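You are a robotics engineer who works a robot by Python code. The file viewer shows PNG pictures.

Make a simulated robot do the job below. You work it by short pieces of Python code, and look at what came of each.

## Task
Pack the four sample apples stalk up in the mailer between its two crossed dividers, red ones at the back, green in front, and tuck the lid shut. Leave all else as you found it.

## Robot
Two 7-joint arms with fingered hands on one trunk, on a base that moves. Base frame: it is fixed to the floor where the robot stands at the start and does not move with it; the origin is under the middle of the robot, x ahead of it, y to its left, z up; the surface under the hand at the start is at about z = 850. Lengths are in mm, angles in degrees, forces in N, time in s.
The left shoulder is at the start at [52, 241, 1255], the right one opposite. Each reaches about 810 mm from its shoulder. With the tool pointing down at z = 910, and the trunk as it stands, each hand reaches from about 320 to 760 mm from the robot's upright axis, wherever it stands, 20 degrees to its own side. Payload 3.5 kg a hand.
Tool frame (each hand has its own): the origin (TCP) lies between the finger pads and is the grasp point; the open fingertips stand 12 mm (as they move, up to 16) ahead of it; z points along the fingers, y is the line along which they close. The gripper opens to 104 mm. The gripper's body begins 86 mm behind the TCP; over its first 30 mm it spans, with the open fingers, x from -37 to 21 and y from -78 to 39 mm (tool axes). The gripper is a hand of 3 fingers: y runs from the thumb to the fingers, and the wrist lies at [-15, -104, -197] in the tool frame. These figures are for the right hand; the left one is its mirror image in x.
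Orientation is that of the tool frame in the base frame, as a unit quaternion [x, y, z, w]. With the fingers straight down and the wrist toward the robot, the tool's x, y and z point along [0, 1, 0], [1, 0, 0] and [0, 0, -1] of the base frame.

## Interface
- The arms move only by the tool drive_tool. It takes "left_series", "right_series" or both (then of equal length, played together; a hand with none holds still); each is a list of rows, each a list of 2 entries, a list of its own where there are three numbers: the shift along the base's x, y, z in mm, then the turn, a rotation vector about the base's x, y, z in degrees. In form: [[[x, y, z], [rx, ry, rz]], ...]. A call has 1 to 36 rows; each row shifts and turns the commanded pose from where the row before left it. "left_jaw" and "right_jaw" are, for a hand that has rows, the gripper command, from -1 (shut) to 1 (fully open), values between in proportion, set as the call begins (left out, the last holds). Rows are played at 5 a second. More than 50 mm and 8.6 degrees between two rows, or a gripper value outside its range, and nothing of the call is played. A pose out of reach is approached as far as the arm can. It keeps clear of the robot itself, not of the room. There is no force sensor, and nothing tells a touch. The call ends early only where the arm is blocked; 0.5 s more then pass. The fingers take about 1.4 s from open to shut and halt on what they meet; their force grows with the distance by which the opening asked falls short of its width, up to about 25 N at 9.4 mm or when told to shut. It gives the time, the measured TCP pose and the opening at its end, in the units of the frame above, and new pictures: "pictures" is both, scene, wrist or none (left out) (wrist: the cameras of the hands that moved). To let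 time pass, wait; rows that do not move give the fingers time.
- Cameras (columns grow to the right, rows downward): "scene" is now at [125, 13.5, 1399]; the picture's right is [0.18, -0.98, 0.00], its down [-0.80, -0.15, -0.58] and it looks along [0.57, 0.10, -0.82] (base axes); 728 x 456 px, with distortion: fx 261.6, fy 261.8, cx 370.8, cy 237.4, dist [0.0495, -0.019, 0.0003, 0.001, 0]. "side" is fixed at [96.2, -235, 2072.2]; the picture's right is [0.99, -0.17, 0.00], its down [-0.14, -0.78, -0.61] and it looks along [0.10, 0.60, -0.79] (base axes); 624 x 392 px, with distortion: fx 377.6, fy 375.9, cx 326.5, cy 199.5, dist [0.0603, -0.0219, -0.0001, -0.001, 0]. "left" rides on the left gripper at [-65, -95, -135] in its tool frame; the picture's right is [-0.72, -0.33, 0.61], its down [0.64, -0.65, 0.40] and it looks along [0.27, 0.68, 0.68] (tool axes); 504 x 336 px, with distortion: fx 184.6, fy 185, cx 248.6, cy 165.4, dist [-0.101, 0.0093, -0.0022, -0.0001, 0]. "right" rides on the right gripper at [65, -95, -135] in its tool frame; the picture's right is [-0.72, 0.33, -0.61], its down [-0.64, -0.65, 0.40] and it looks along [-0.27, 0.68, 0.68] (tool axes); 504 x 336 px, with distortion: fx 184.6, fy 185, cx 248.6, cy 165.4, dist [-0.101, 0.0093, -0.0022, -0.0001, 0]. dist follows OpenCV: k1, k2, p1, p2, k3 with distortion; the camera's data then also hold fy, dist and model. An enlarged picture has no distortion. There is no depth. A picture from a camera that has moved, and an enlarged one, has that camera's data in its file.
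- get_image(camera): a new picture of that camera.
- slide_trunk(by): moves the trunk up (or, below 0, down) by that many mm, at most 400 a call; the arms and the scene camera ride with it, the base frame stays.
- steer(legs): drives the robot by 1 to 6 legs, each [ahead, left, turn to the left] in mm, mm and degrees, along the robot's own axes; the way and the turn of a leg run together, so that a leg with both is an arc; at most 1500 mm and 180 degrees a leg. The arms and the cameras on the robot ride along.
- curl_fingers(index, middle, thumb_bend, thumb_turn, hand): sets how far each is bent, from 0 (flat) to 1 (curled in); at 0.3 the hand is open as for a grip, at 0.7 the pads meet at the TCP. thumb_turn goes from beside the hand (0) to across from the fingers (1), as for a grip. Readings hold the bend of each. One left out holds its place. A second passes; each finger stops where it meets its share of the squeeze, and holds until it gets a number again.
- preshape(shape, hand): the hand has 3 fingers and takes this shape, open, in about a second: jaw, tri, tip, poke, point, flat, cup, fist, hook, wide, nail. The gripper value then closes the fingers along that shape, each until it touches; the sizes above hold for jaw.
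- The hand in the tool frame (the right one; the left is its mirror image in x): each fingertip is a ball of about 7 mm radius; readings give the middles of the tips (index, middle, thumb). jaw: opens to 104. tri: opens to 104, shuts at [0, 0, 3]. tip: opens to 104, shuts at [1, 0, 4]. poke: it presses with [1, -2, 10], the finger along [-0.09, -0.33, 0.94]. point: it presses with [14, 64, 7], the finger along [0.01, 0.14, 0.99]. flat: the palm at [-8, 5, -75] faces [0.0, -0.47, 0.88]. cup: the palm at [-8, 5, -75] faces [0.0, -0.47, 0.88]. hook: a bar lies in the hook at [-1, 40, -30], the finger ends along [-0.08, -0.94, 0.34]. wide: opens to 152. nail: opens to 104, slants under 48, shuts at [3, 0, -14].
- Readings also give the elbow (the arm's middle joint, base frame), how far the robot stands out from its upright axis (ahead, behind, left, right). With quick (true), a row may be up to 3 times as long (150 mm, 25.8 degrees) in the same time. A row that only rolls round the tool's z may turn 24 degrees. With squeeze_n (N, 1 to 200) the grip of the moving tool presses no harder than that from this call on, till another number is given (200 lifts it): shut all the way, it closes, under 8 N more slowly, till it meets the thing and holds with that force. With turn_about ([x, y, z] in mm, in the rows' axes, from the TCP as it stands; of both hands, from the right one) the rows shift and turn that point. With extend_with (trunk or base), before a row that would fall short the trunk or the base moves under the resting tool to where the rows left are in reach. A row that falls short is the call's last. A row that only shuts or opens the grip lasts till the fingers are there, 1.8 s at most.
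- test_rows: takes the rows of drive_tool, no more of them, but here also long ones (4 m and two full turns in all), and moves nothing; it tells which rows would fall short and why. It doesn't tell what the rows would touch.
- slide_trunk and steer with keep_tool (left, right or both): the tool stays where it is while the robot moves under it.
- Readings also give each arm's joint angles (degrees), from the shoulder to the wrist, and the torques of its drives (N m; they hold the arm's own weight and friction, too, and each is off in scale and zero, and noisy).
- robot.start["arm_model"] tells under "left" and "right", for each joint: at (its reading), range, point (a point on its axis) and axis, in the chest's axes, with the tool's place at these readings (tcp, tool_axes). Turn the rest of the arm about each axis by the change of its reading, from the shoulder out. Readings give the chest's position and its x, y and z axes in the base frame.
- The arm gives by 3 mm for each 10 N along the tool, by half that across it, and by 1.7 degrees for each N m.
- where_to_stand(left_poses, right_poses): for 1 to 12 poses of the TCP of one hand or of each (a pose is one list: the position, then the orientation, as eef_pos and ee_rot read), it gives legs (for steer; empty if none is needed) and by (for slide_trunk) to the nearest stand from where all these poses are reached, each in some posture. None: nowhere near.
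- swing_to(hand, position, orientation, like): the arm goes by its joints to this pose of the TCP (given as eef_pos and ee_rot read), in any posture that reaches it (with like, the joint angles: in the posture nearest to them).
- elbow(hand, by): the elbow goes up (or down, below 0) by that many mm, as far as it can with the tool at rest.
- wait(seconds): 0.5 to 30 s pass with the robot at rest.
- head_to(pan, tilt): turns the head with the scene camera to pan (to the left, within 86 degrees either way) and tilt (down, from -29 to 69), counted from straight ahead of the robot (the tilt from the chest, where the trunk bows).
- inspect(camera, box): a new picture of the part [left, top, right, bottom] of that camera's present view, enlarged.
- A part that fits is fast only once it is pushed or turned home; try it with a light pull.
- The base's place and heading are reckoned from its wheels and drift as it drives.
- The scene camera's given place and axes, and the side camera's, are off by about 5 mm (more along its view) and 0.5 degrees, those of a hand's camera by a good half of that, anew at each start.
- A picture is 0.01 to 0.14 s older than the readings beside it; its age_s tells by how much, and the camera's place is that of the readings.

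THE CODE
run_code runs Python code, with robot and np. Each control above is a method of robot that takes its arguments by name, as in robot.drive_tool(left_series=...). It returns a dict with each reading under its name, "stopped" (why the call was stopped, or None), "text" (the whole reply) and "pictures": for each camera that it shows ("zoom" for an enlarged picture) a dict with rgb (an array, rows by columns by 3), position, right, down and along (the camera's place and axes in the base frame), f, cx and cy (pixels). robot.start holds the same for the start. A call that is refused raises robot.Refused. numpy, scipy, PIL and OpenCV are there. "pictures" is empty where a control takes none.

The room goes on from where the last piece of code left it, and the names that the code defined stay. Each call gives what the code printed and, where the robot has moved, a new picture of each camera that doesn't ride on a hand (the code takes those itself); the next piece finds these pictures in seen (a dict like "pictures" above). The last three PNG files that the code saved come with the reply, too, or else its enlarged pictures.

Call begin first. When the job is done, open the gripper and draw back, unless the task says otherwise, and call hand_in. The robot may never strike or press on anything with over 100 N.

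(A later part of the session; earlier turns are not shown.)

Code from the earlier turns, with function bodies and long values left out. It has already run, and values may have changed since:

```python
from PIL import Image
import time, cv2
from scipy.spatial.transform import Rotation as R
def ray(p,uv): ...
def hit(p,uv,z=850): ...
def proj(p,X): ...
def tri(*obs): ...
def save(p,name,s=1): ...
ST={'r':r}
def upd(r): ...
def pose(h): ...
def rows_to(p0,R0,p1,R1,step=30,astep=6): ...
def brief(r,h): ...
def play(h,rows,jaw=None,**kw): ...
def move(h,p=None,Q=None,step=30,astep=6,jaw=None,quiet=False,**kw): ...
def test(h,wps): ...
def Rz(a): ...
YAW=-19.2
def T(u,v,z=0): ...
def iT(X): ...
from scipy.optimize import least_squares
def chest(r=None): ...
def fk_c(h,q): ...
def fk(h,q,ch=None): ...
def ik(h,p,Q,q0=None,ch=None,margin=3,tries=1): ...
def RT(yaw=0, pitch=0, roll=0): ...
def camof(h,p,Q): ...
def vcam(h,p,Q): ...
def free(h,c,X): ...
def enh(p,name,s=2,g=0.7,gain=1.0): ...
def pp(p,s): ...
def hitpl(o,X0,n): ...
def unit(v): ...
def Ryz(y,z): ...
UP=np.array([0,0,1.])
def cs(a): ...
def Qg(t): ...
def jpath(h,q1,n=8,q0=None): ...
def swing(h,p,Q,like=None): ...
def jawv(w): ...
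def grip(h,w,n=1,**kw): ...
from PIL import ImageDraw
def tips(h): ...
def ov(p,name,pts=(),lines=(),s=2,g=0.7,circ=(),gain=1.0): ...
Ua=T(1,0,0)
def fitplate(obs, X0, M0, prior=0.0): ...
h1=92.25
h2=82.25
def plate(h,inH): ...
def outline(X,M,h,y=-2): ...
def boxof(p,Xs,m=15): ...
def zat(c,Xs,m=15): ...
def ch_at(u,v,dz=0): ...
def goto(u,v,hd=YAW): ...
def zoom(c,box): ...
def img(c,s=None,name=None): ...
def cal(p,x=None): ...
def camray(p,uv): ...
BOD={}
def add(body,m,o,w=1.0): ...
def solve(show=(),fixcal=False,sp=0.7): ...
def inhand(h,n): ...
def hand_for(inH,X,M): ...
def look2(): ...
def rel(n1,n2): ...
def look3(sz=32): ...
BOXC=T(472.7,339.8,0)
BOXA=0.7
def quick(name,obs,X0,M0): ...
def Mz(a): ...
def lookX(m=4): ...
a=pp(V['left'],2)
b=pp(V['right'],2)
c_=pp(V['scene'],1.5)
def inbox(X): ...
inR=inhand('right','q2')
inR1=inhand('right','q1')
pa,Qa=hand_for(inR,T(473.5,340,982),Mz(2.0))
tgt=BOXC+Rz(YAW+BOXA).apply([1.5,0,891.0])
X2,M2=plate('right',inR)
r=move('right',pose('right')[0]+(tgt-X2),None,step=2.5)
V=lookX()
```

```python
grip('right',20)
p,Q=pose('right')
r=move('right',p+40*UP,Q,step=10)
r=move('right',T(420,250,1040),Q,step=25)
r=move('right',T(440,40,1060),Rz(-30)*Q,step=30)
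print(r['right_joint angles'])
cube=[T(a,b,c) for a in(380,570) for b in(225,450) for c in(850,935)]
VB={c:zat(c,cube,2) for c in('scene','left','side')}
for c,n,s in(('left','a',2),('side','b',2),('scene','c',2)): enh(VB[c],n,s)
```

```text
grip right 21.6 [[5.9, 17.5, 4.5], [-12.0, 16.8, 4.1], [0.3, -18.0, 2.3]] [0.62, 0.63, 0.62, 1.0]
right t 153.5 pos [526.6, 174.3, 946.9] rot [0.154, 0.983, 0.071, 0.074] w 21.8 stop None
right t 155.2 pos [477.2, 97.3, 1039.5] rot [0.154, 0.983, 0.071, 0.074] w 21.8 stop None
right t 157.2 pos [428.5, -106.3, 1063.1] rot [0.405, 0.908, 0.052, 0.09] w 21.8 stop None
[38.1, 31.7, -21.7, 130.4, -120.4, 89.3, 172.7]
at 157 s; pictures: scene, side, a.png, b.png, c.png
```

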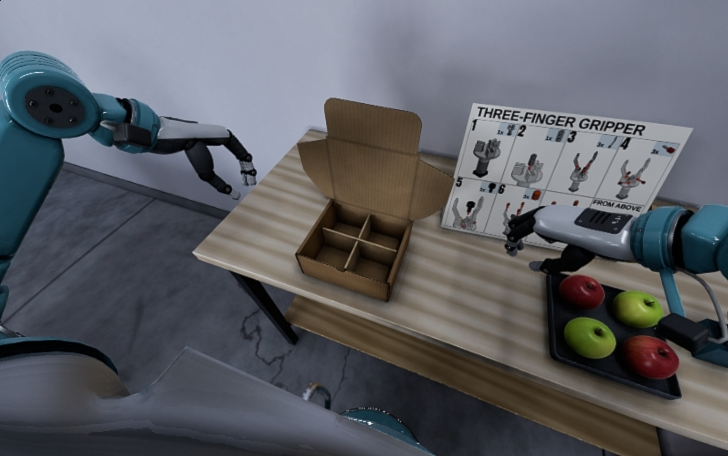

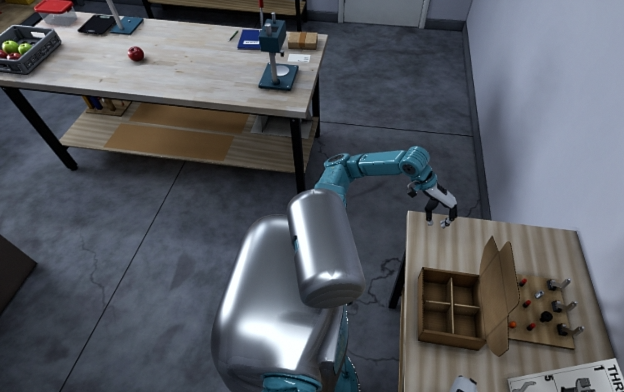

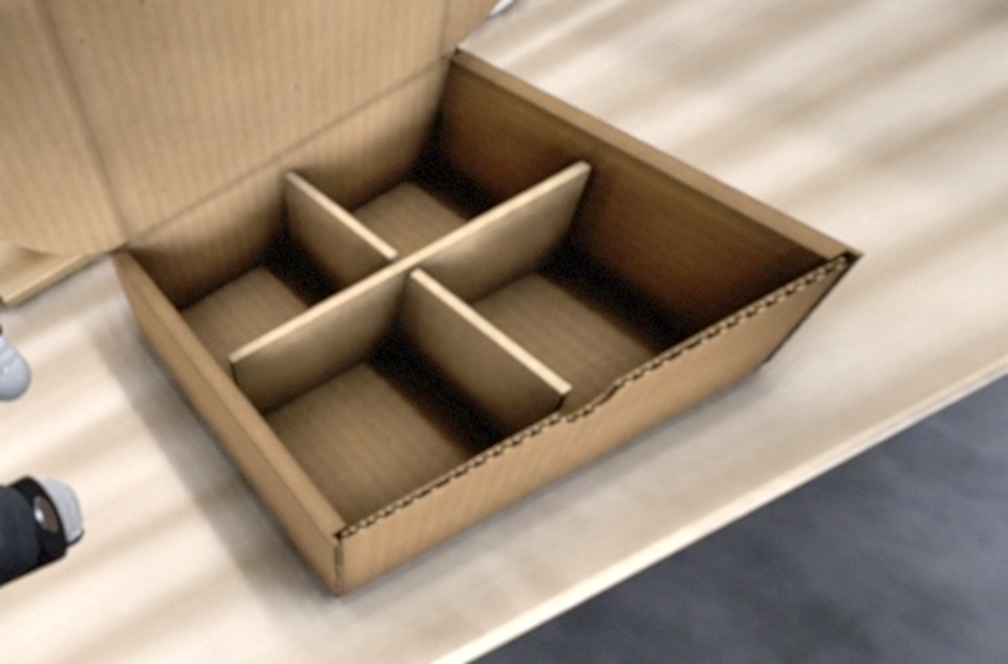

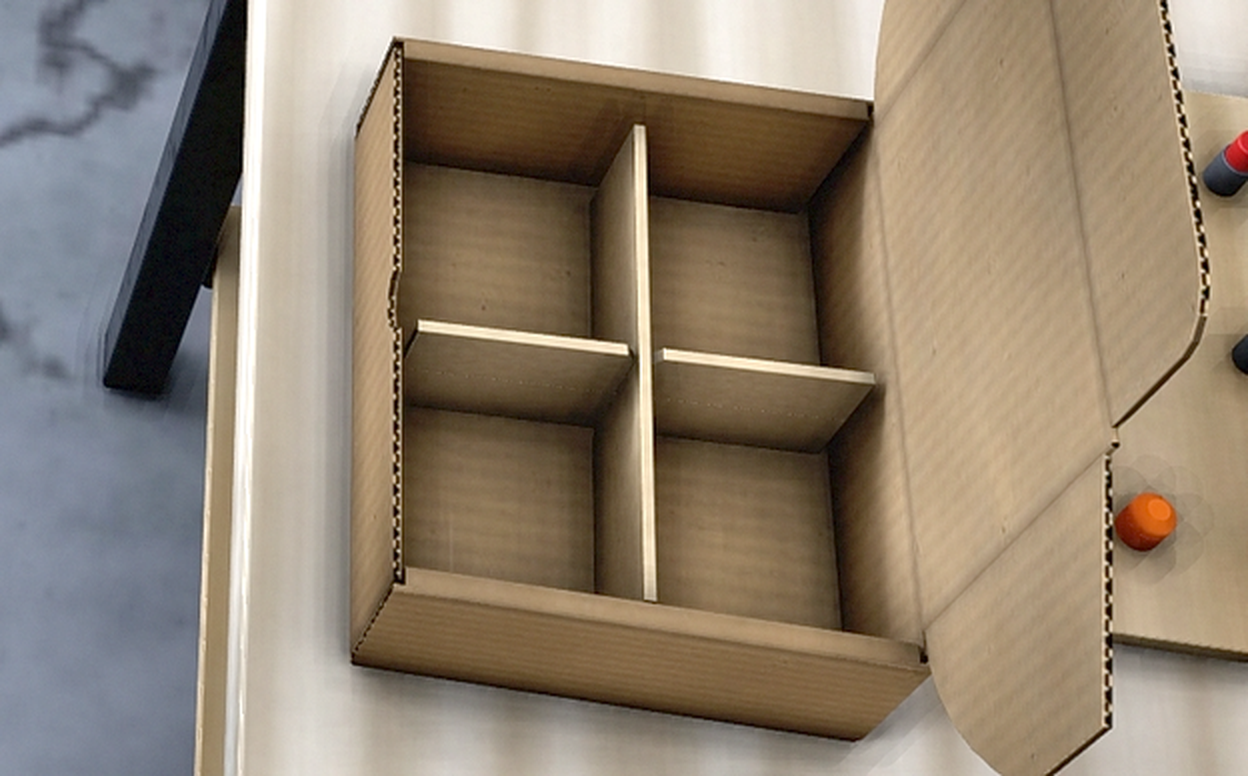

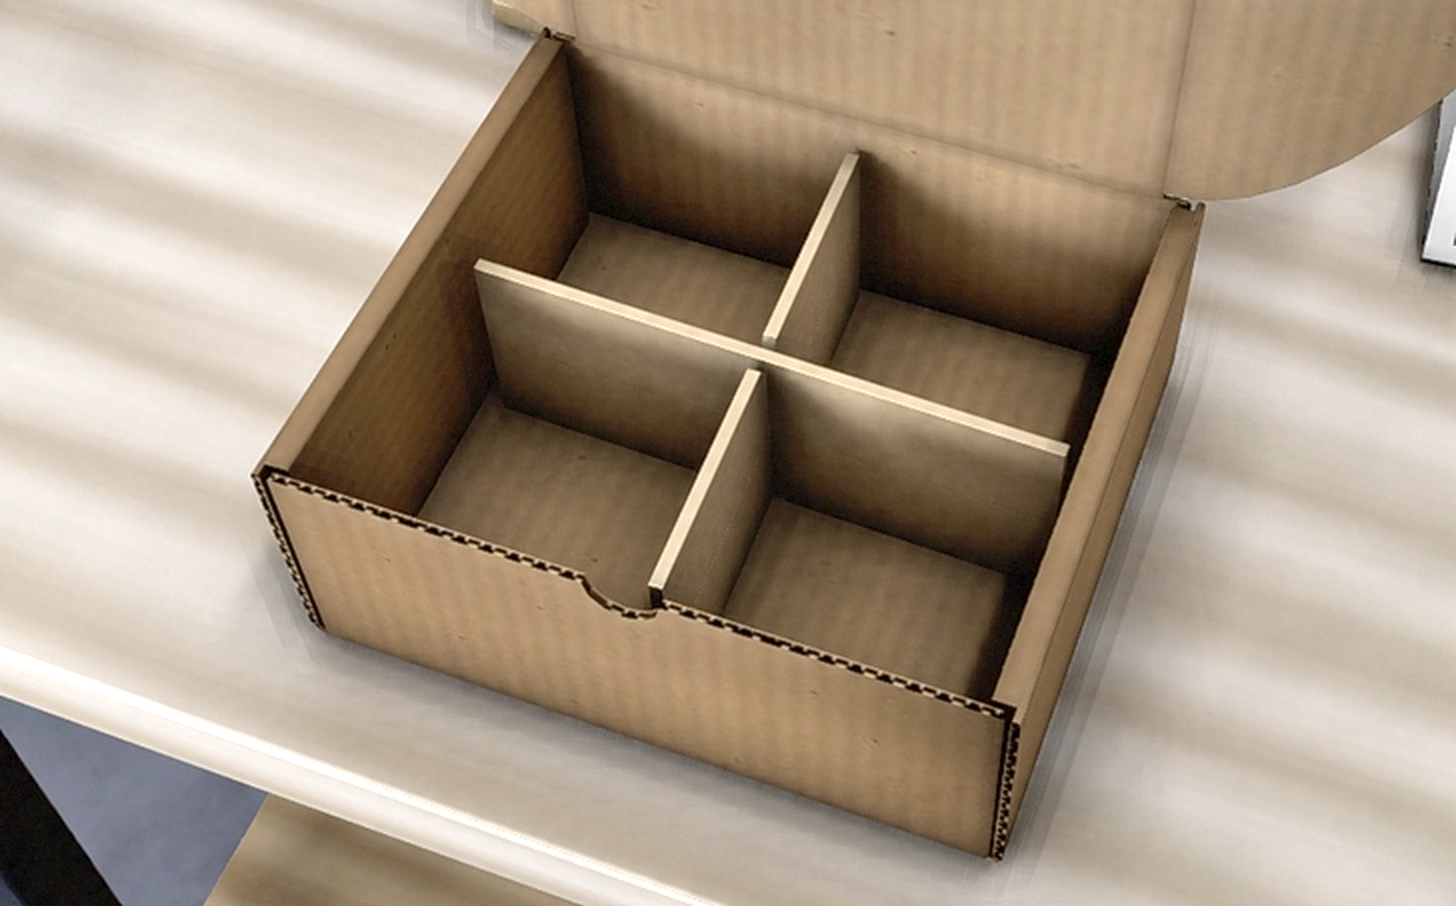

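```python
a=pp(cal(VB['left']),2);c_=pp(cal(VB['scene']),2)
for k,o in dict(D1L=[a(231,357),c_(478,264)],D1R=[a(586,165),c_(1068,451)],D2f=[a(291,173),c_(853,154)],D2n=[a(567,390),c_(656,586)],FLi=[a(347,523),c_(287,472)],FRi=[a(830,259),c_(992,699)]).items():
    X,e=tri(*o);print(k,inbox(X),e)
e,q=ik('right',T(400,-130,1080),RT(10),q0=[60,40,-50,120,-110,80,-100]);print(e,q);jpath('right',q)
r=upd(robot.head_to(pan=-35,tilt=48))
```

```text
D1L [  5.7  92.  923.7] [0.6, 0.6]
D1R [  1.3 -92.9 923.9] [0.8, 0.8]
D2f [ 85.    2.  924.9] [0.4, 0.4]
D2n [-79.3  -2.6 924.5] [0.4, 0.4]
FLi [-87.  100.8 936.9] [0.6, 0.6]
FRi [-86.8 -98.2 937. ] [0.7, 0.7]
4.332344566232721 [  58.3   83.3  -45.1  141.  -112.2   73.  -131.6]
0.0 tcp [ 441.8   39.8 1062.9] cam [ 315.8  -22.4 1171.2] wr [ 368.7  -75.1 1240.4] el [ 238.2 -231.4 1048.4]
0.12 tcp [ 464.6    4.6 1067.6] cam [ 333.7  -82.9 1149.4] wr [ 363.3  -82.8 1246.8] el [ 236.5 -258.8 1069.9]
0.25 tcp [ 485.6  -17.7 1084.7] cam [ 374.7 -133.3 1161. ] wr [ 357.3  -91.7 1252.4] el [ 231.4 -284.3 1093. ]
0.38 tcp [ 495.5  -25.9 1104.3] cam [ 417.2 -153.4 1199.7] wr [ 350.9 -101.7 1257.4] el [ 222.8 -307.4 1117.3]
0.5 tcp [ 490.1  -26.8 1116.1] cam [ 441.  -138.7 1244.6] wr [ 343.9 -112.7 1262. ] el [ 210.8 -327.9 1142.2]
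0.62 tcp [ 471.5  -31.2 1114.9] cam [ 435.3 -102.4 1273.3] wr [ 336.  -124.8 1266.3] el [ 195.3 -345.5 1167.1]
0.75 tcp [ 446.   -48.9 1103.2] cam [ 401.7  -68.3 1273.8] wr [ 327.2 -137.8 1270.6] el [ 176.5 -360.1 1191.6]
0.88 tcp [ 421.   -83.4 1088.7] cam [ 351.4  -58.8 1250. ] wr [ 317.3 -151.5 1274.8] el [ 154.8 -371.4 1215.1]
1.0 tcp [ 402.5 -130.9 1080.3] cam [ 299.8  -84.8 1217.4] wr [ 306.  -165.6 1279. ] el [ 130.2 -379.4 1237.1]
at 159 s; pictures: scene, side
```

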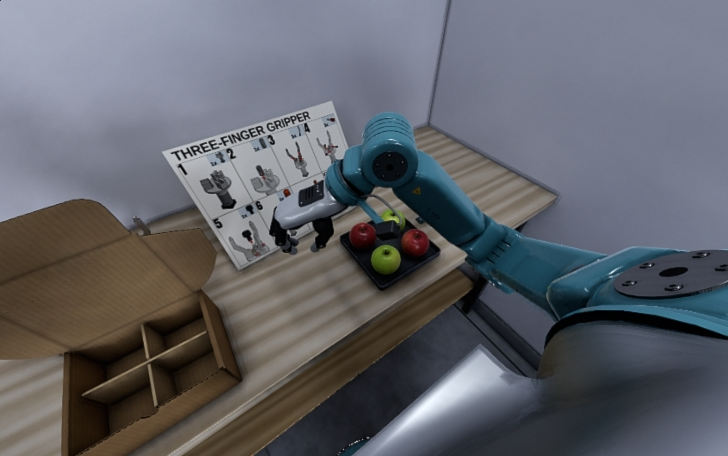

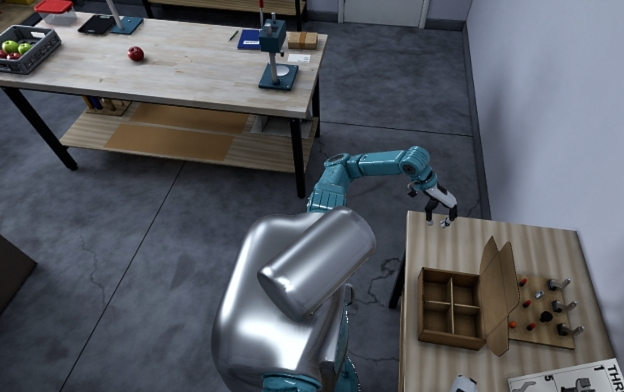

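```python
e,qB=ik('right',T(430,-150,1080),RT(45),q0=[60,60,-55,125,65,-80,35]);print(e,qB)
qM=np.array([55,58,-50,128,-20,-8,100.])
jpath('right',qM,6);print();jpath('right',qB,6,q0=qM)
```

```text
0.0004510164936723607 [ 59.3  83.3 -47.  122.1  95.7 -61.6  -8.5]
0.0 tcp [ 441.6   40.2 1063.1] cam [ 315.7  -21.9 1171.6] wr [ 368.8  -74.3 1240.9] el [ 238.9 -231.3 1048.9]
0.17 tcp [ 414.7   90.8 1093.9] cam [ 308.4  -26.6 1173.8] wr [ 370.4  -72.5 1240.2] el [ 241.5 -249.1 1065.5]
0.33 tcp [ 387.5  125.3 1135.9] cam [ 304.7  -25.8 1178.1] wr [ 372.1  -73.1 1238. ] el [ 242.  -266.3 1082.7]
0.5 tcp [ 376.6  141.6 1185.1] cam [ 303.9  -20.2 1186.3] wr [ 373.7  -76.5 1234.7] el [ 240.4 -282.6 1100.3]
0.67 tcp [ 393.2  140.4 1230.3] cam [ 308.8  -12.4 1198.3] wr [ 375.2  -82.6 1230.5] el [ 236.5 -298.1 1118. ]
0.83 tcp [ 437.3  121.5 1256.3] cam [ 323.1   -6.1 1210.3] wr [ 376.4  -91.5 1225.8] el [ 230.3 -312.6 1135.7]
1.0 tcp [ 496.1   84.  1250. ] cam [ 347.1   -6.  1215.4] wr [ 377.1 -103.2 1220.8] el [ 221.9 -326.  1153. ]

0.0 tcp [ 496.1   84.  1250. ] cam [ 347.1   -6.  1215.4] wr [ 377.1 -103.2 1220.8] el [ 221.9 -326.  1153. ]
0.17 tcp [ 537.4   33.4 1232.5] cam [ 370.5  -24.4 1215.9] wr [ 379.8 -125.2 1227.3] el [ 209.  -338.6 1166.8]
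0.33 tcp [ 561.   -20.1 1198.6] cam [ 386.3  -48.8 1210. ] wr [ 380.7 -147.5 1235. ] el [ 195.  -349.8 1180.8]
0.5 tcp [ 560.1  -69.9 1156.5] cam [ 388.6  -77.5 1201.1] wr [ 380.  -169.7 1243.9] el [ 180.1 -359.5 1195. ]
0.67 tcp [ 534.1 -110.  1116.7] cam [ 375.2 -108.1 1195.6] wr [ 377.5 -191.7 1253.9] el [ 164.4 -367.7 1209.1]
0.83 tcp [ 487.9 -136.8 1089. ] cam [ 349.1 -139.2 1199.4] wr [ 373.1 -213.4 1265.1] el [ 147.9 -374.3 1223.2]
1.0 tcp [ 430. -150. 1080.] cam [ 316.9 -171.2 1215. ] wr [ 366.9 -234.6 1277.2] el [ 130.7 -379.3 1237.2]
at 159 s; pictures: none, as the robot has not moved
```

```python
p,M,_=fk('right',qM)
r=swing('right',p,R.from_matrix(M),qM)
r=swing('right',T(430,-150,1080),RT(45),qB)
grip('right',86)
acube=[T(a,b,c) for a in(395,585) for b in(-295,-95) for c in(855,930)]
PR=img('right',2,'r')
```

```text
right t 161.5 pos [495.7, -83.8, 1248.5] rot [0.404, 0.716, 0.523, 0.225] w 21.8 stop None
  q [55.9, 58.2, -50.9, 127.8, -22.7, -8.2, 103.1] elbow [ 220.4 -326.4 1154.1]
right t 164.5 pos [356.2, -284.5, 1079.7] rot [0.531, 0.847, 0.0, 0.002] w 21.8 stop None
  q [58.5, 83.0, -46.2, 122.1, 95.1, -61.6, -8.3] elbow [ 127.7 -382.  1234. ]
grip right 83.6 [[6.7, 49.2, 4.4], [-11.0, 49.6, 3.8], [0.7, -51.5, 2.3]] [0.37, 0.37, 0.38, 0.98]
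at 166 s; pictures: scene, side, r.png
```

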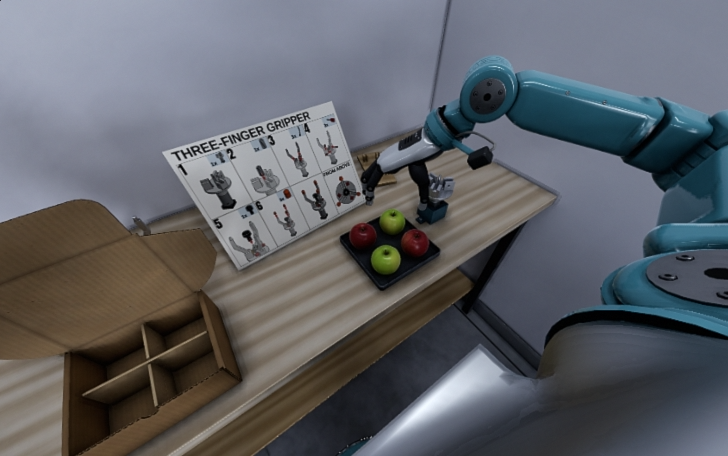

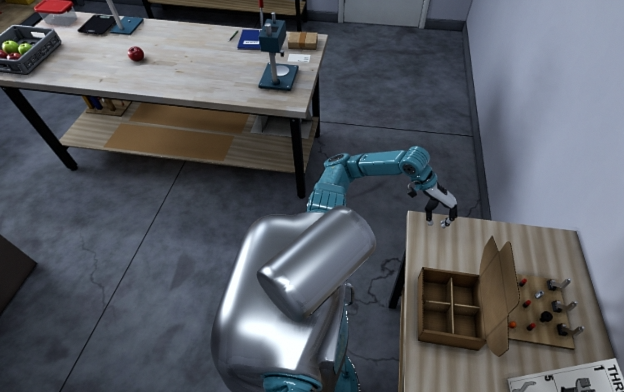

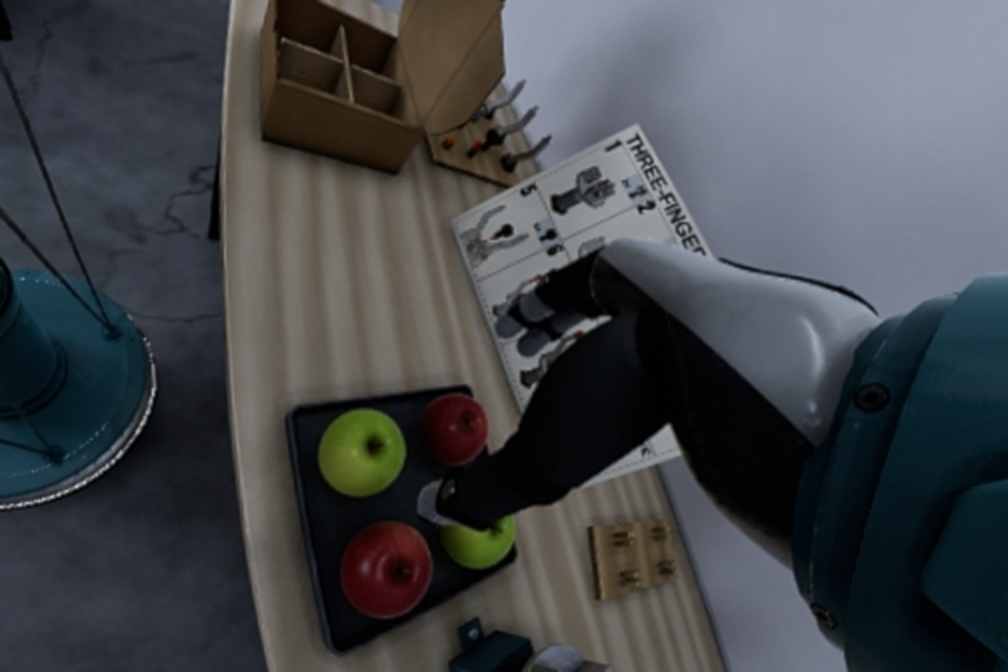

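```python
r=move('right',T(560,-190,1060),RT(35))
print(r['right_joint angles'])
VA={c:zat(c,acube,3) for c in('scene','right','left')}
for c,n,s in(('right','a',2),('scene','b',1.5),('left','c',2)): enh(VA[c],n,s)
```

```text
right t 167.1 pos [467.0, -361.1, 1060.4] rot [0.6, 0.8, -0.003, -0.005] w 83.7 stop None
[65.9, 61.1, -47.8, 90.1, 84.4, -70.1, -13.6]
at 167 s; pictures: scene, side, a.png, b.png, c.png
```

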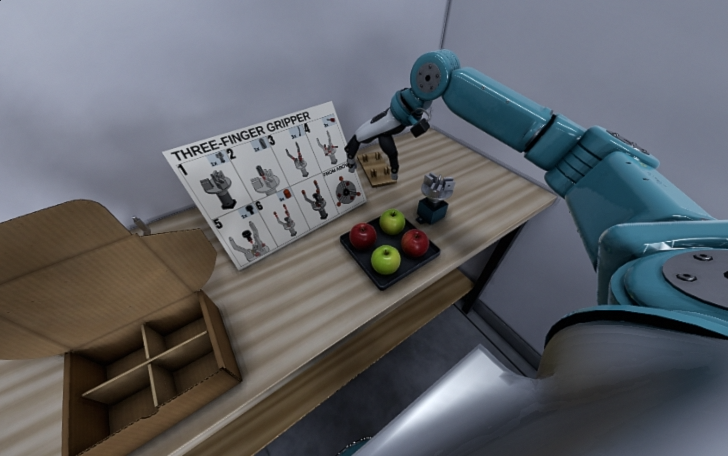

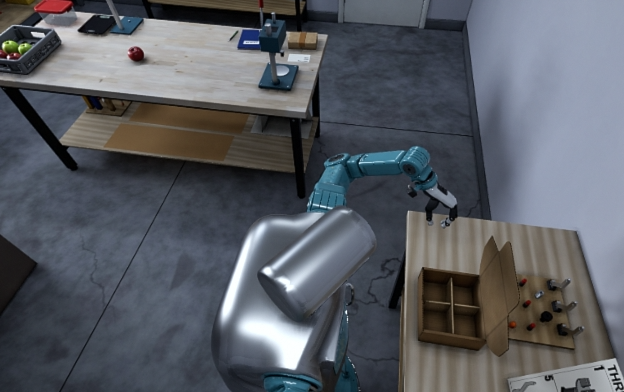

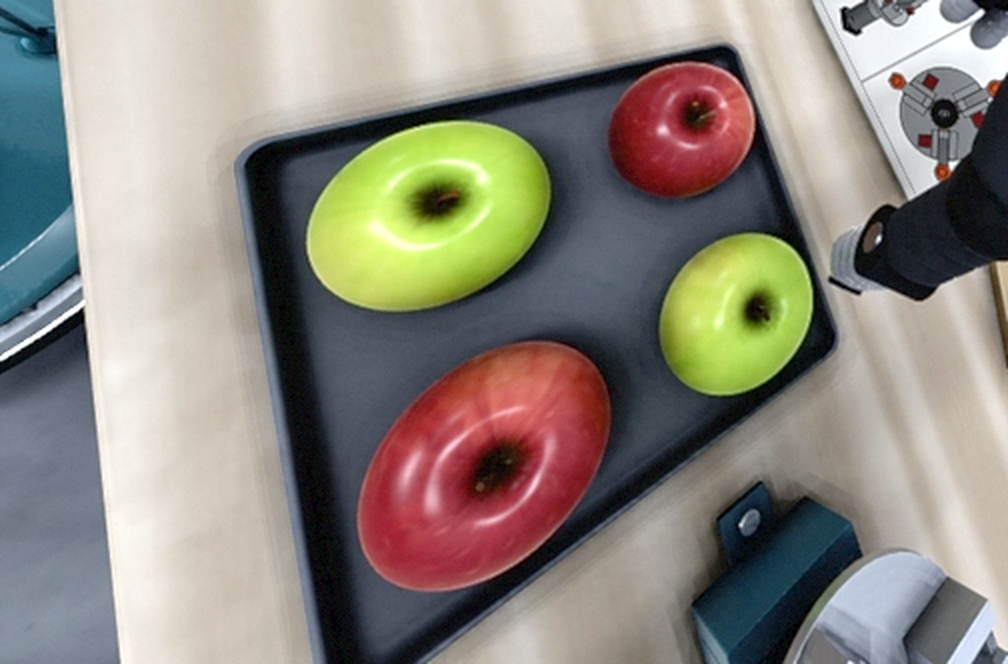

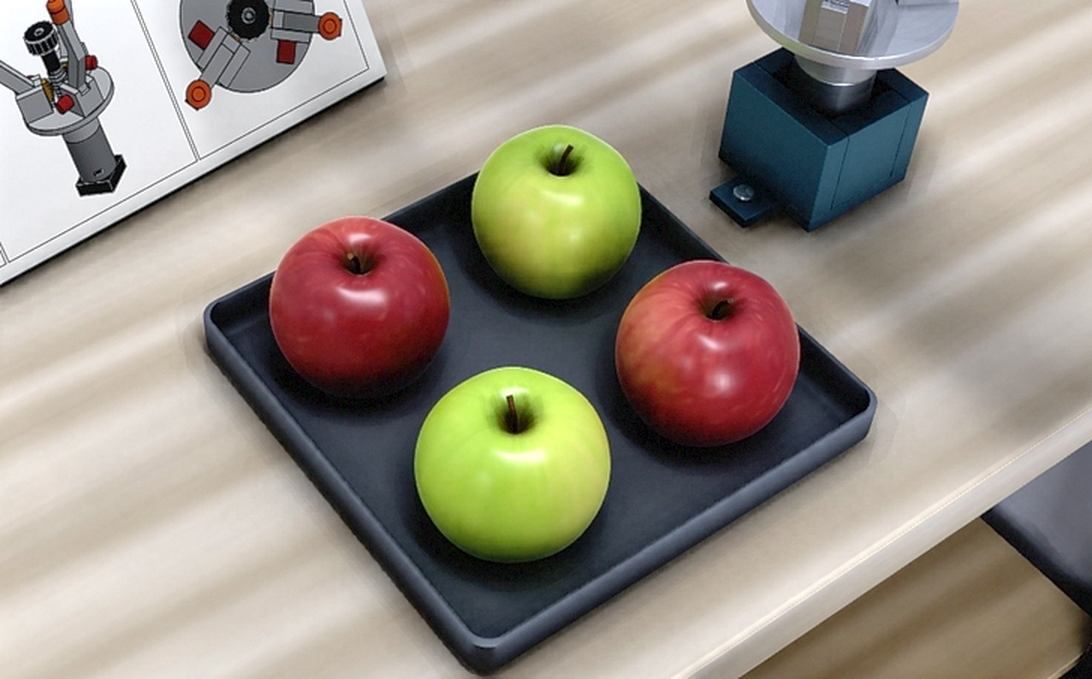

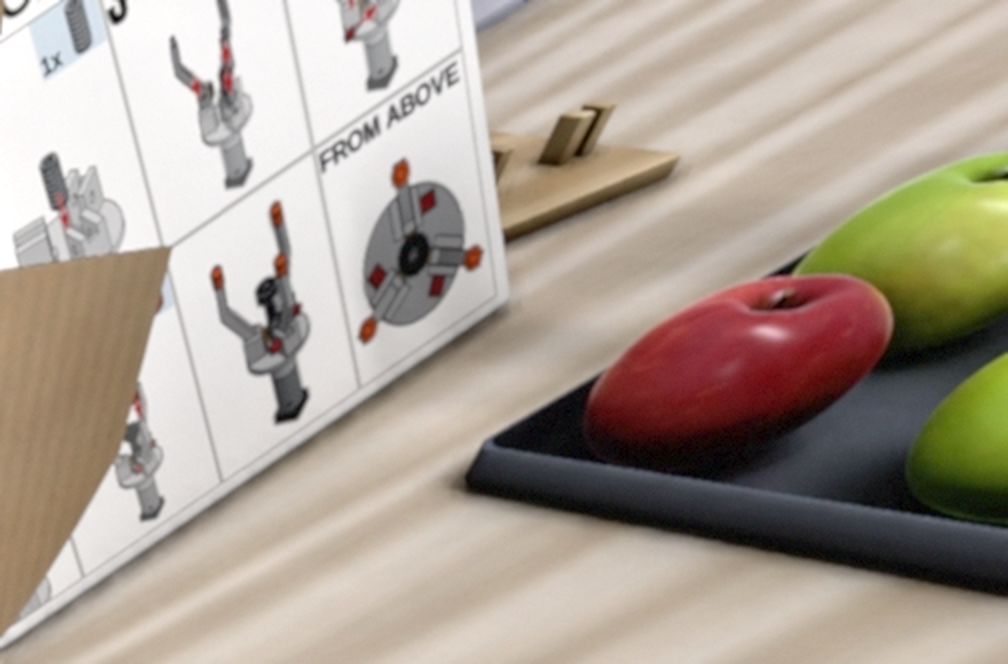

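```python
def silh(p,X,red):
    a=p['rgb'].astype(float);r_,g_,b_=a[...,0],a[...,1],a[...,2]
    m=((r_>1.75*g_)&(r_>1.4*b_)&(r_>22)) if red else ((g_>1.55*b_)&(g_>0.93*r_)&(g_>22))
    if red: m|=((r_>1.5*g_)&(r_>2.2*b_)&(r_>22))
    m=cv2.morphologyEx(m.astype(np.uint8),cv2.MORPH_OPEN,np.ones((3,3),np.uint8))
    cs_,_=cv2.findContours(m,cv2.RETR_EXTERNAL,cv2.CHAIN_APPROX_NONE)
    uv=proj(p,X)[0]
    c=max(cs_,key=lambda c:cv2.pointPolygonTest(cv2.convexHull(c),(float(uv[0]),float(uv[1])),True))
    h=cv2.convexHull(c)[:,0].astype(float);ctr=h.mean(0)
    return h+0.5*(h-ctr)/np.linalg.norm(h-ctr,axis=1)[:,None]
def fitapple(pics,X0,red,fixr=None):
    rays=[]
    for p in pics:
        p=cal(p)
        for uv in silh(p,X0,red): rays.append(ray(p,uv))
    O=np.array([a for a,b in rays]);D=np.array([b for a,b in rays])
    def f(x):
        S=np.array([1,1,x[3]/x[4]]);o=(O-x[:3])*S;d=D*S;d/=np.linalg.norm(d,axis=1)[:,None]
        return np.concatenate([np.linalg.norm(np.cross(o,d),axis=1)-x[3],[(x[4]-0.94*x[3])*.5]])
    s=least_squares(f,list(X0)+[36,34],loss='soft_l1',f_scale=.5)
    return s.x,np.abs(s.fun).mean()
AP={}
for k,uvz,red in(('redL',(537,-142,889),True),('redR',(440,-242,889),True),('grL',(439,-146,889),False),('grR',(537,-242,889),False)):
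    x,e=fitapple([VA['scene'],VA['right']],T(*uvz),red);AP[k]=x;print(k,iT(x[:3]),x[3:],round(e,2))
a=pp(cal(VA['right']),2);b=pp(cal(VA['scene']),1.5)
for k,o in dict(grL=[a(456,199),b(509,396)],redL=[a(699,119),b(350,256)],grR=[a(767,317),b(571,146)],redR=[a(481,487),b(730,299)],tray=[a(240,160),b(482,645)]).items():
    X,e=tri(*o);print('stalk',k,iT(X),e)
```

```text
redL [ 537.2 -139.9  890.8] [36.3 29.8] 1.04
redR [ 439.1 -239.3  889.6] [36.4 33.5] 0.41
grL [ 438.3 -142.9  888.6] [37.1 35.2] 0.36
grR [ 535.8 -238.7  889.8] [37.1 32.3] 0.51
stalk grL [ 443.8 -144.7  920.6] [0.8, 0.8]
stalk redL [ 539.5 -139.7  913.1] [2.5, 2.5]
stalk grR [ 535.5 -243.2  923.2] [0.2, 0.2]
stalk redR [ 434.  -240.9  922.9] [0.1, 0.1]
stalk tray [388.6 -96.3 869. ] [2.0, 2.0]
at 167 s; pictures: none, as the robot has not moved
```

```python
cp=np.array(img('scene')['position'])
pv=T(520,-60,1130)
xd=unit(cp-(pv+30*UP))
yd=unit(np.cross(UP,-xd));zd=np.cross(xd,yd)
Qs=R.from_matrix(np.stack([xd,yd,zd],1));print(iT(yd),iT(zd))
t=test('right',[(pv,Qs)])
def toolview(h,name,x0=0):
    p,Q=pose(h)
    z=cal(zat('scene',[p+Q.apply([0,a,b]) for a in(-85,85) for b in(-100,25)],2))
    # rectify onto the tool y-z plane: 5 px per mm
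    ys,zs=np.meshgrid(np.arange(-100,100,.2),np.arange(-110,30,.2))
    W=p+Q.apply(np.stack([np.full(ys.size,x0),ys.ravel(),zs.ravel()],1))-z['position']
    d=W@z['along'];u=(W@z['right']/d*z['f']+z['cx']).reshape(ys.shape);v=(W@z['down']/d*z['f']+z['cy']).reshape(ys.shape)
    a=(np.clip(z['rgb']/200.,0,1)**.55*255).astype(np.uint8)
    im=Image.fromarray(cv2.remap(a,u.astype(np.float32),v.astype(np.float32),cv2.INTER_LINEAR));d=ImageDraw.Draw(im)
    for y in range(-100,100,20): d.line([(y+100)*5,0,(y+100)*5,700],fill=(0,200,0));d.text(((y+100)*5+2,2),str(y),fill=(255,255,0))
    for zz in range(-100,30,20): d.line([0,(zz+110)*5,1000,(zz+110)*5],fill=(0,200,0));d.text((2,(zz+110)*5),str(zz),fill=(255,255,0))
    for t in ST['r'][h+'_fingertips']: d.ellipse([(t[1]+93)*5,(t[2]+103)*5,(t[1]+107)*5,(t[2]+117)*5],outline=(255,0,0))
    d.ellipse([(100-37)*5,(113-33)*5,(137)*5,(113+33)*5],outline=(255,0,255))
    im.save(name+'.png')
if 'every row is in reach' in t['text']:
    r=move('right',pv,Qs);r=upd(robot.head_to(pan=-28,tilt=32))
    grip('right',78);toolview('right','a')
    r=upd(robot.preshape(shape='tip',hand='right'));grip('right',78);toolview('right','b')
    r=upd(robot.preshape(shape='tri',hand='right'));grip('right',78);toolview('right','c')
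```

```text
[0.4 0.9 0. ] [-0.5  0.2 -0.9]
every row is in reach
right fingertips at the last pose, as now bent (base frame): [[500.0, -188.0, 1130.0], [511.0, -197.0, 1121.0], [435.0, -264.0, 1127.0]]
right t 169.1 pos [471.0, -226.6, 1129.4] rot [0.359, 0.896, 0.099, -0.241] w 83.7 stop None
grip right 78.4 [[5.8, 46.1, 4.7], [-11.2, 45.6, 4.0], [-0.9, -46.7, 3.8]] [0.4, 0.4, 0.39, 0.99]
grip right 78.5 [[-0.1, 45.5, 4.1], [-8.8, -2.7, -47.4], [0.3, -47.3, 2.5]] [0.4, 0.93, 0.39, 0.99]
grip right 76.4 [[8.5, 45.9, 4.4], [-9.4, 46.7, 4.1], [0.4, -46.5, 2.7]] [0.4, 0.4, 0.41, 0.99]
at 176 s; pictures: scene, side, a.png, b.png, c.png
```

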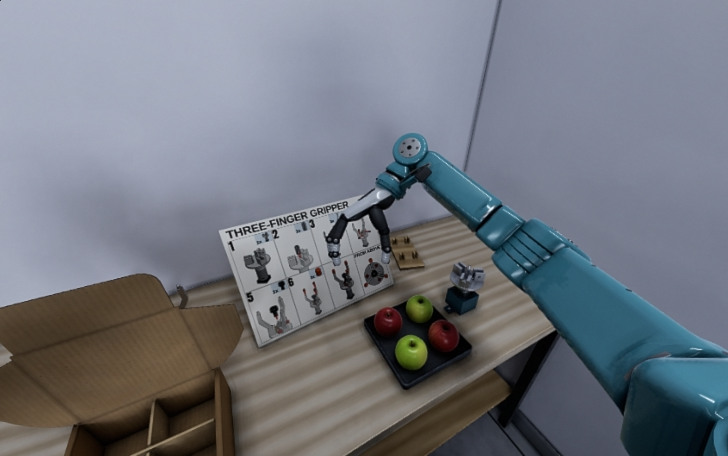

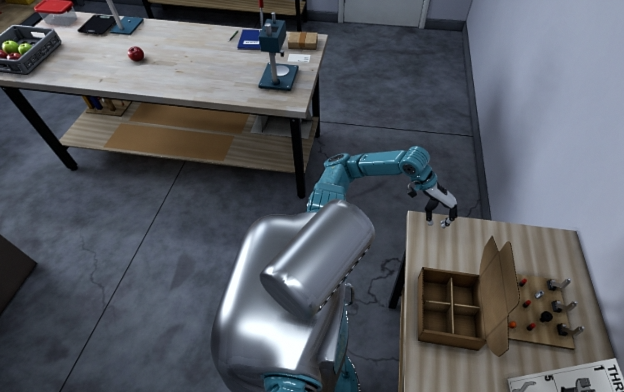

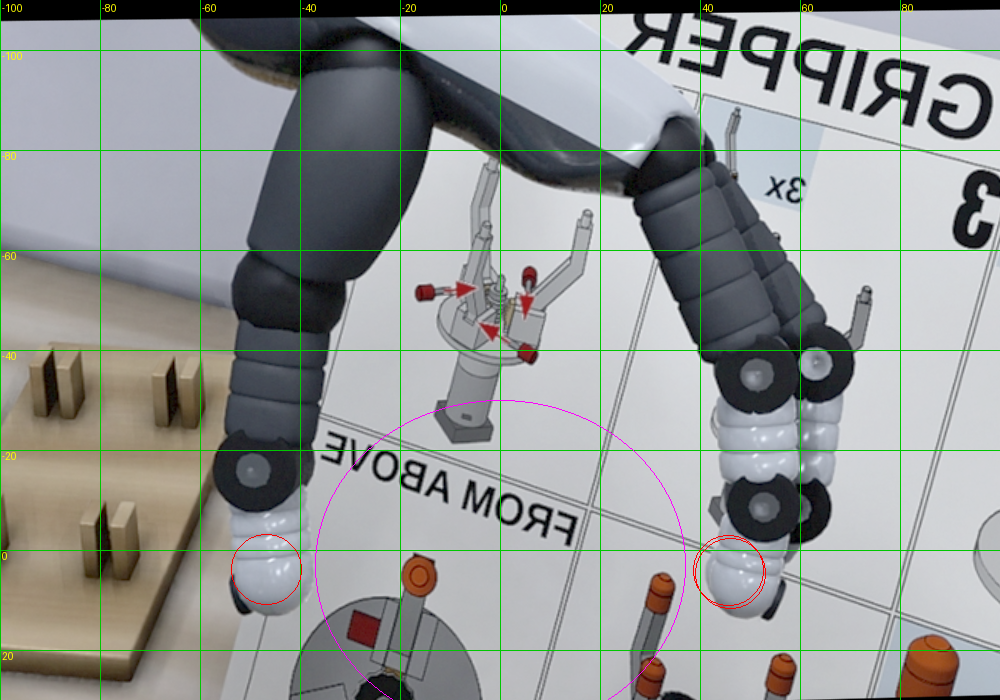

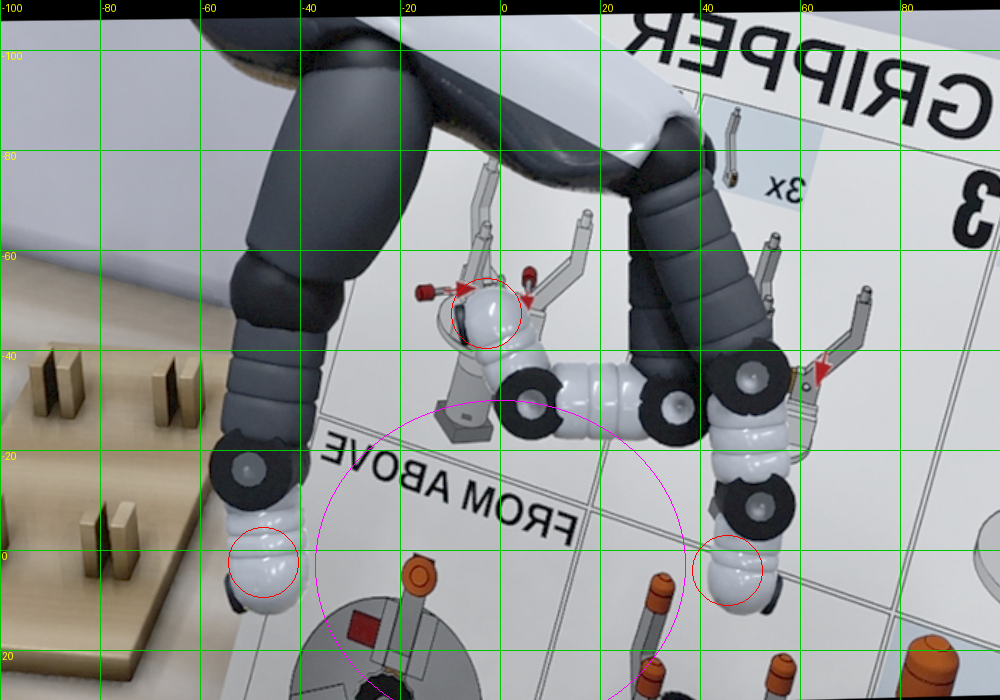

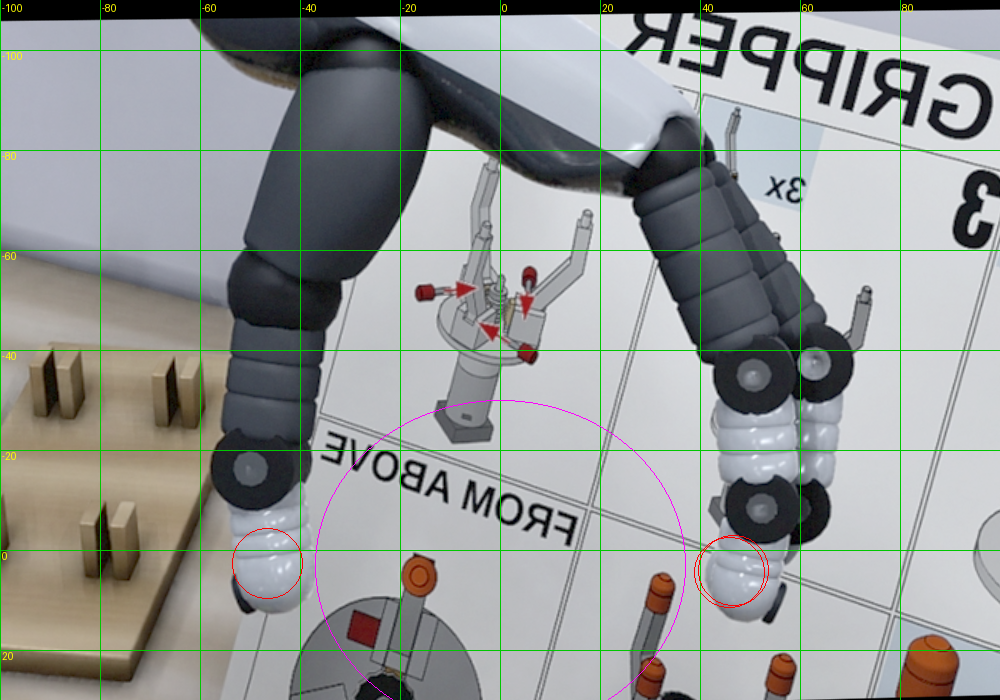

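```python
r=upd(robot.preshape(shape='tip',hand='right'));grip('right',94)
Qpl=RT(53,4);Qpk=Rz(-8)*Qpl
def gp(C,Q,dz=9.5): return np.array(C[:3])+dz*UP-Q.apply([0,-0.9,3.3])
cell={'BL':(46,50.5),'BR':(45,-50.5),'FL':(-42,49),'FR':(-44,-51)}
def cellp(k,z=889): return BOXC+Rz(YAW+BOXA).apply([*cell[k],z])
wps=[]
for a_,c_ in(('redL','BL'),('redR','BR'),('grL','FL'),('grR','FR')):
    g=gp(AP[a_],Qpk);pl=gp(cellp(c_),Qpl)
    test('right',[(g+100*UP,Qpk),(g,Qpk),(g+110*UP,Qpk),(pl+110*UP-40*Ua,Qpl),(pl+100*UP,Qpl),(pl,Qpl)])
```

```text
grip right 95.8 [[-0.3, 50.2, 5.0], [-9.0, -3.7, -47.2], [0.8, -56.2, 2.9]] [0.34, 0.93, 0.19, 0.98]
every row is in reach
right fingertips at the last pose, as now bent (base frame): [[661.0, 227.0, 900.0], [617.0, 190.0, 950.0], [572.0, 168.0, 897.0]]
every row is in reach
right fingertips at the last pose, as now bent (base frame): [[627.0, 132.0, 900.0], [584.0, 95.0, 950.0], [539.0, 72.0, 897.0]]
every row is in reach
right fingertips at the last pose, as now bent (base frame): [[577.0, 254.0, 900.0], [533.0, 217.0, 950.0], [488.0, 194.0, 897.0]]
every row is in reach
right fingertips at the last pose, as now bent (base frame): [[543.0, 160.0, 900.0], [499.0, 123.0, 950.0], [454.0, 100.0, 897.0]]
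at 177 s; pictures: scene, side
```

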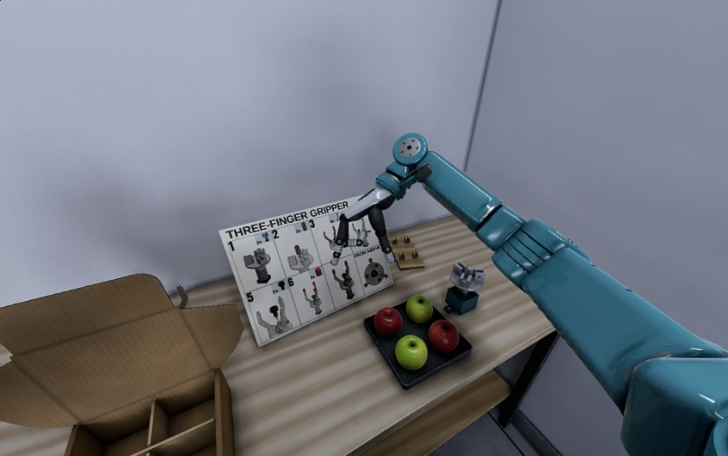

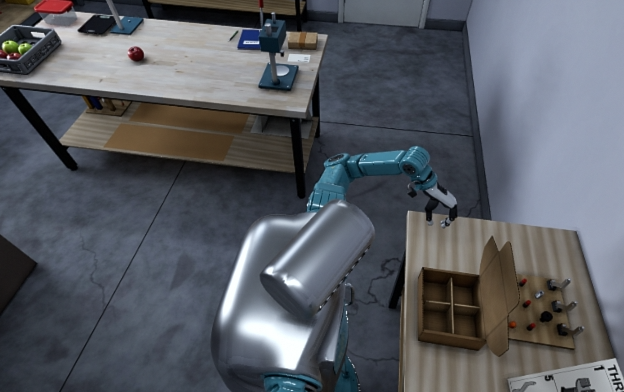

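```python
AP['redL'][2]=889.0
def lookA(C,cams=(('right','a',2),('scene','b',1.5),('left','c',2)),m=62):
    cube=[np.array(C[:3])+T(a,b,c) for a in(-m,m) for b in(-m,m) for c in(-35,60)];out={}
    for c,n,s in cams:
        try:
            z=zat(c,cube,1);out[c]=z;ov(cal(z),n,s=s,circ=[(t,7) for t in tips('right')]+[(np.array(C[:3]),36.5)])
        except robot.Refused as ex: print(c,ex)
    return out
g=gp(AP['redL'],Qpk,11)
r=move('right',g+90*UP,Qpk,step=25)
r=move('right',g+25*UP,Qpk,step=15)
r=move('right',g,Qpk,step=6)
print(pose('right')[0]-g)
r=upd(robot.head_to(pan=-28,tilt=45))
V=lookA(AP['redL'])
```

```text
right t 179.2 pos [461.2, -308.3, 991.9] rot [0.532, 0.846, 0.004, 0.033] w 94.0 stop None
right t 180.5 pos [462.8, -309.3, 929.5] rot [0.531, 0.847, 0.004, 0.033] w 94.0 stop None
right t 181.9 pos [459.8, -306.8, 903.5] rot [0.531, 0.846, 0.003, 0.037] w 94.0 stop None
[-2.1  1.4  0.2]
at 183 s; pictures: scene, side, a.png, b.png, c.png
```

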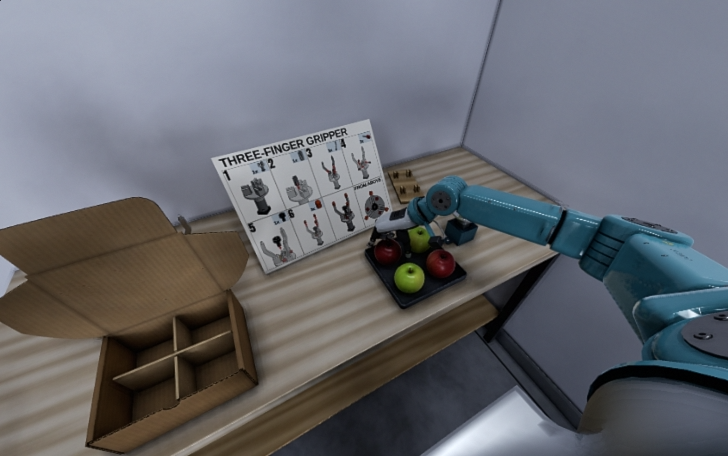

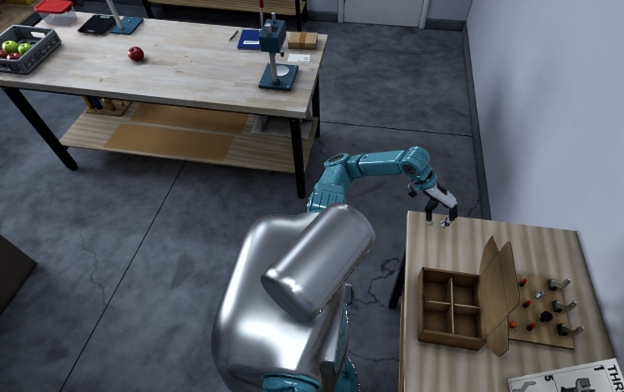

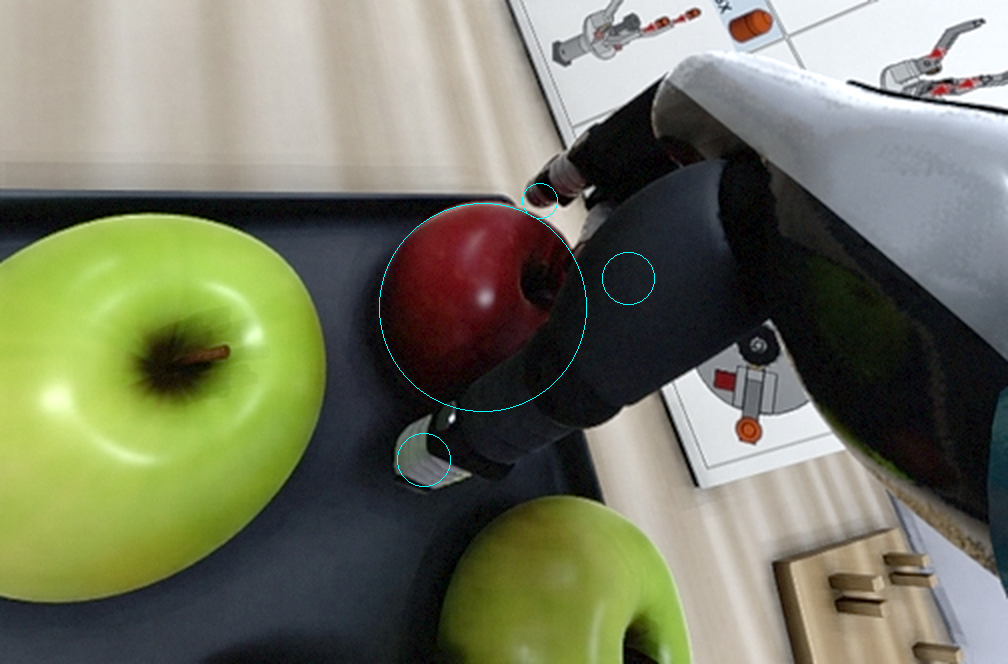

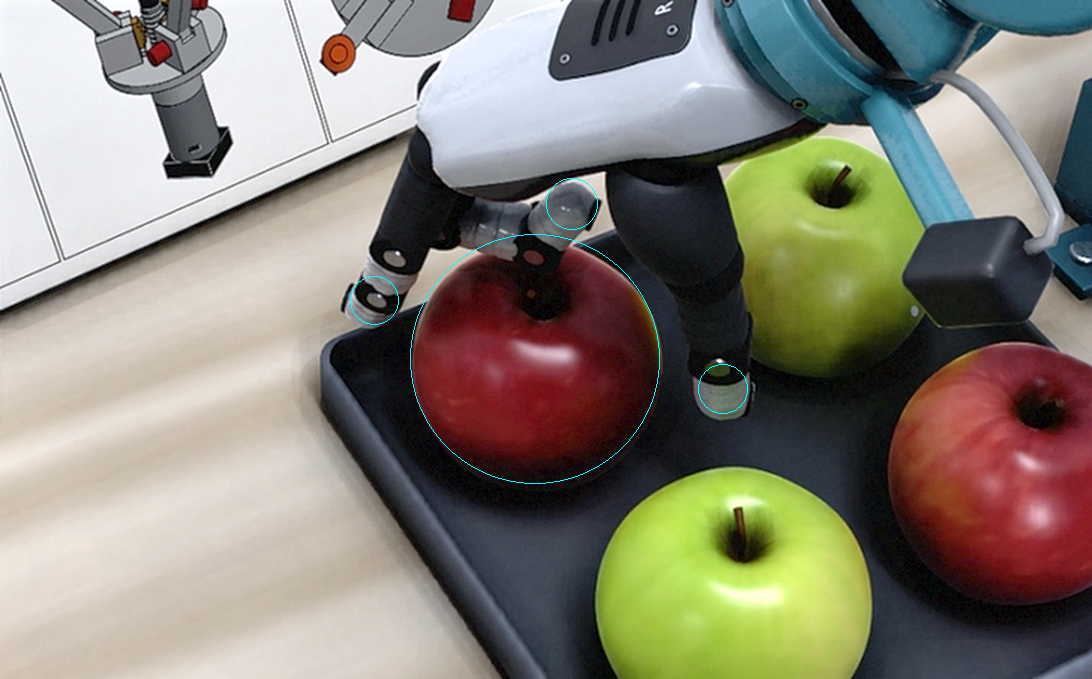

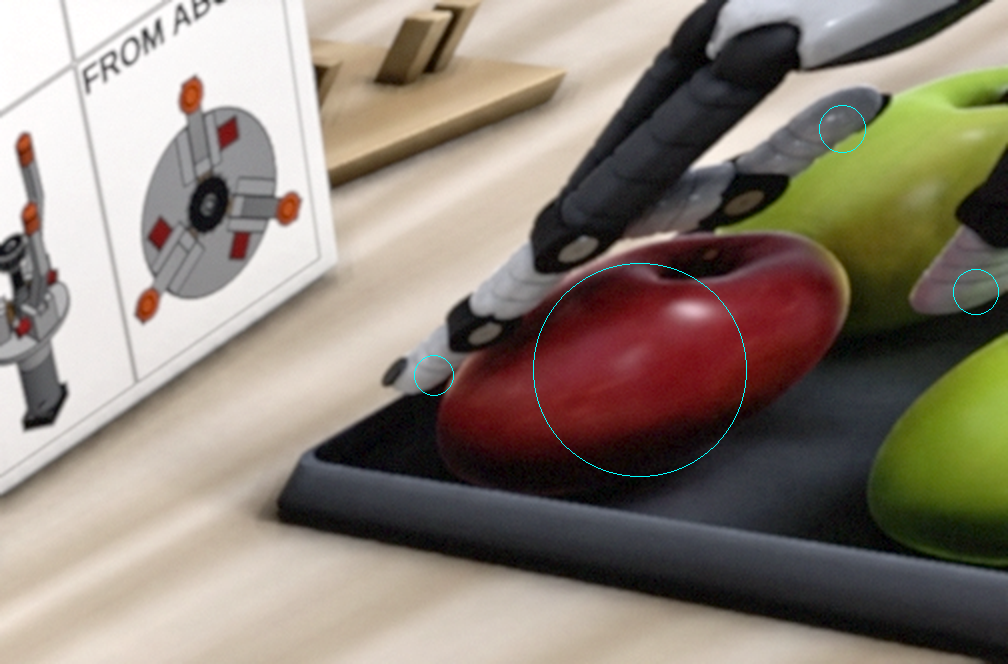

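```python
g=gp(AP['redL'],Qpk,8)
p,Q=pose('right')
r=move('right',p+(g-p)*[.6,.6,1],Qpk,step=3)
print(pose('right')[0]-g)
grip('right',0,squeeze_n=10)
p,Q=pose('right');inA=Q.inv().apply(AP['redL'][:3]-p)
r=play('right',[[[0,0,4],[0,0,0]]]*4);brief(r,'right');print(r['right_fingertips'])
def appos(): p,Q=pose('right');return p+Q.apply(inA)
V=lookA(appos())
```

```text
right t 183.7 pos [461.3, -309.4, 900.8] rot [0.531, 0.847, 0.003, 0.037] w 94.0 stop None
[-0.6 -1.2  0.5]
grip right 71.9 [[-0.9, 44.9, 5.9], [-8.9, -4.7, -53.8], [0.0, -34.4, 3.3]] [0.39, 0.98, 0.47, 1.0]
right t 186.9 pos [462.7, -308.0, 916.5] rot [0.531, 0.846, 0.004, 0.037] w 71.9 stop None
[[-0.9, 44.9, 5.9], [-9.0, -2.5, -58.5], [0.5, -34.1, 3.1]]
at 187 s; pictures: scene, side, a.png, b.png, c.png
```

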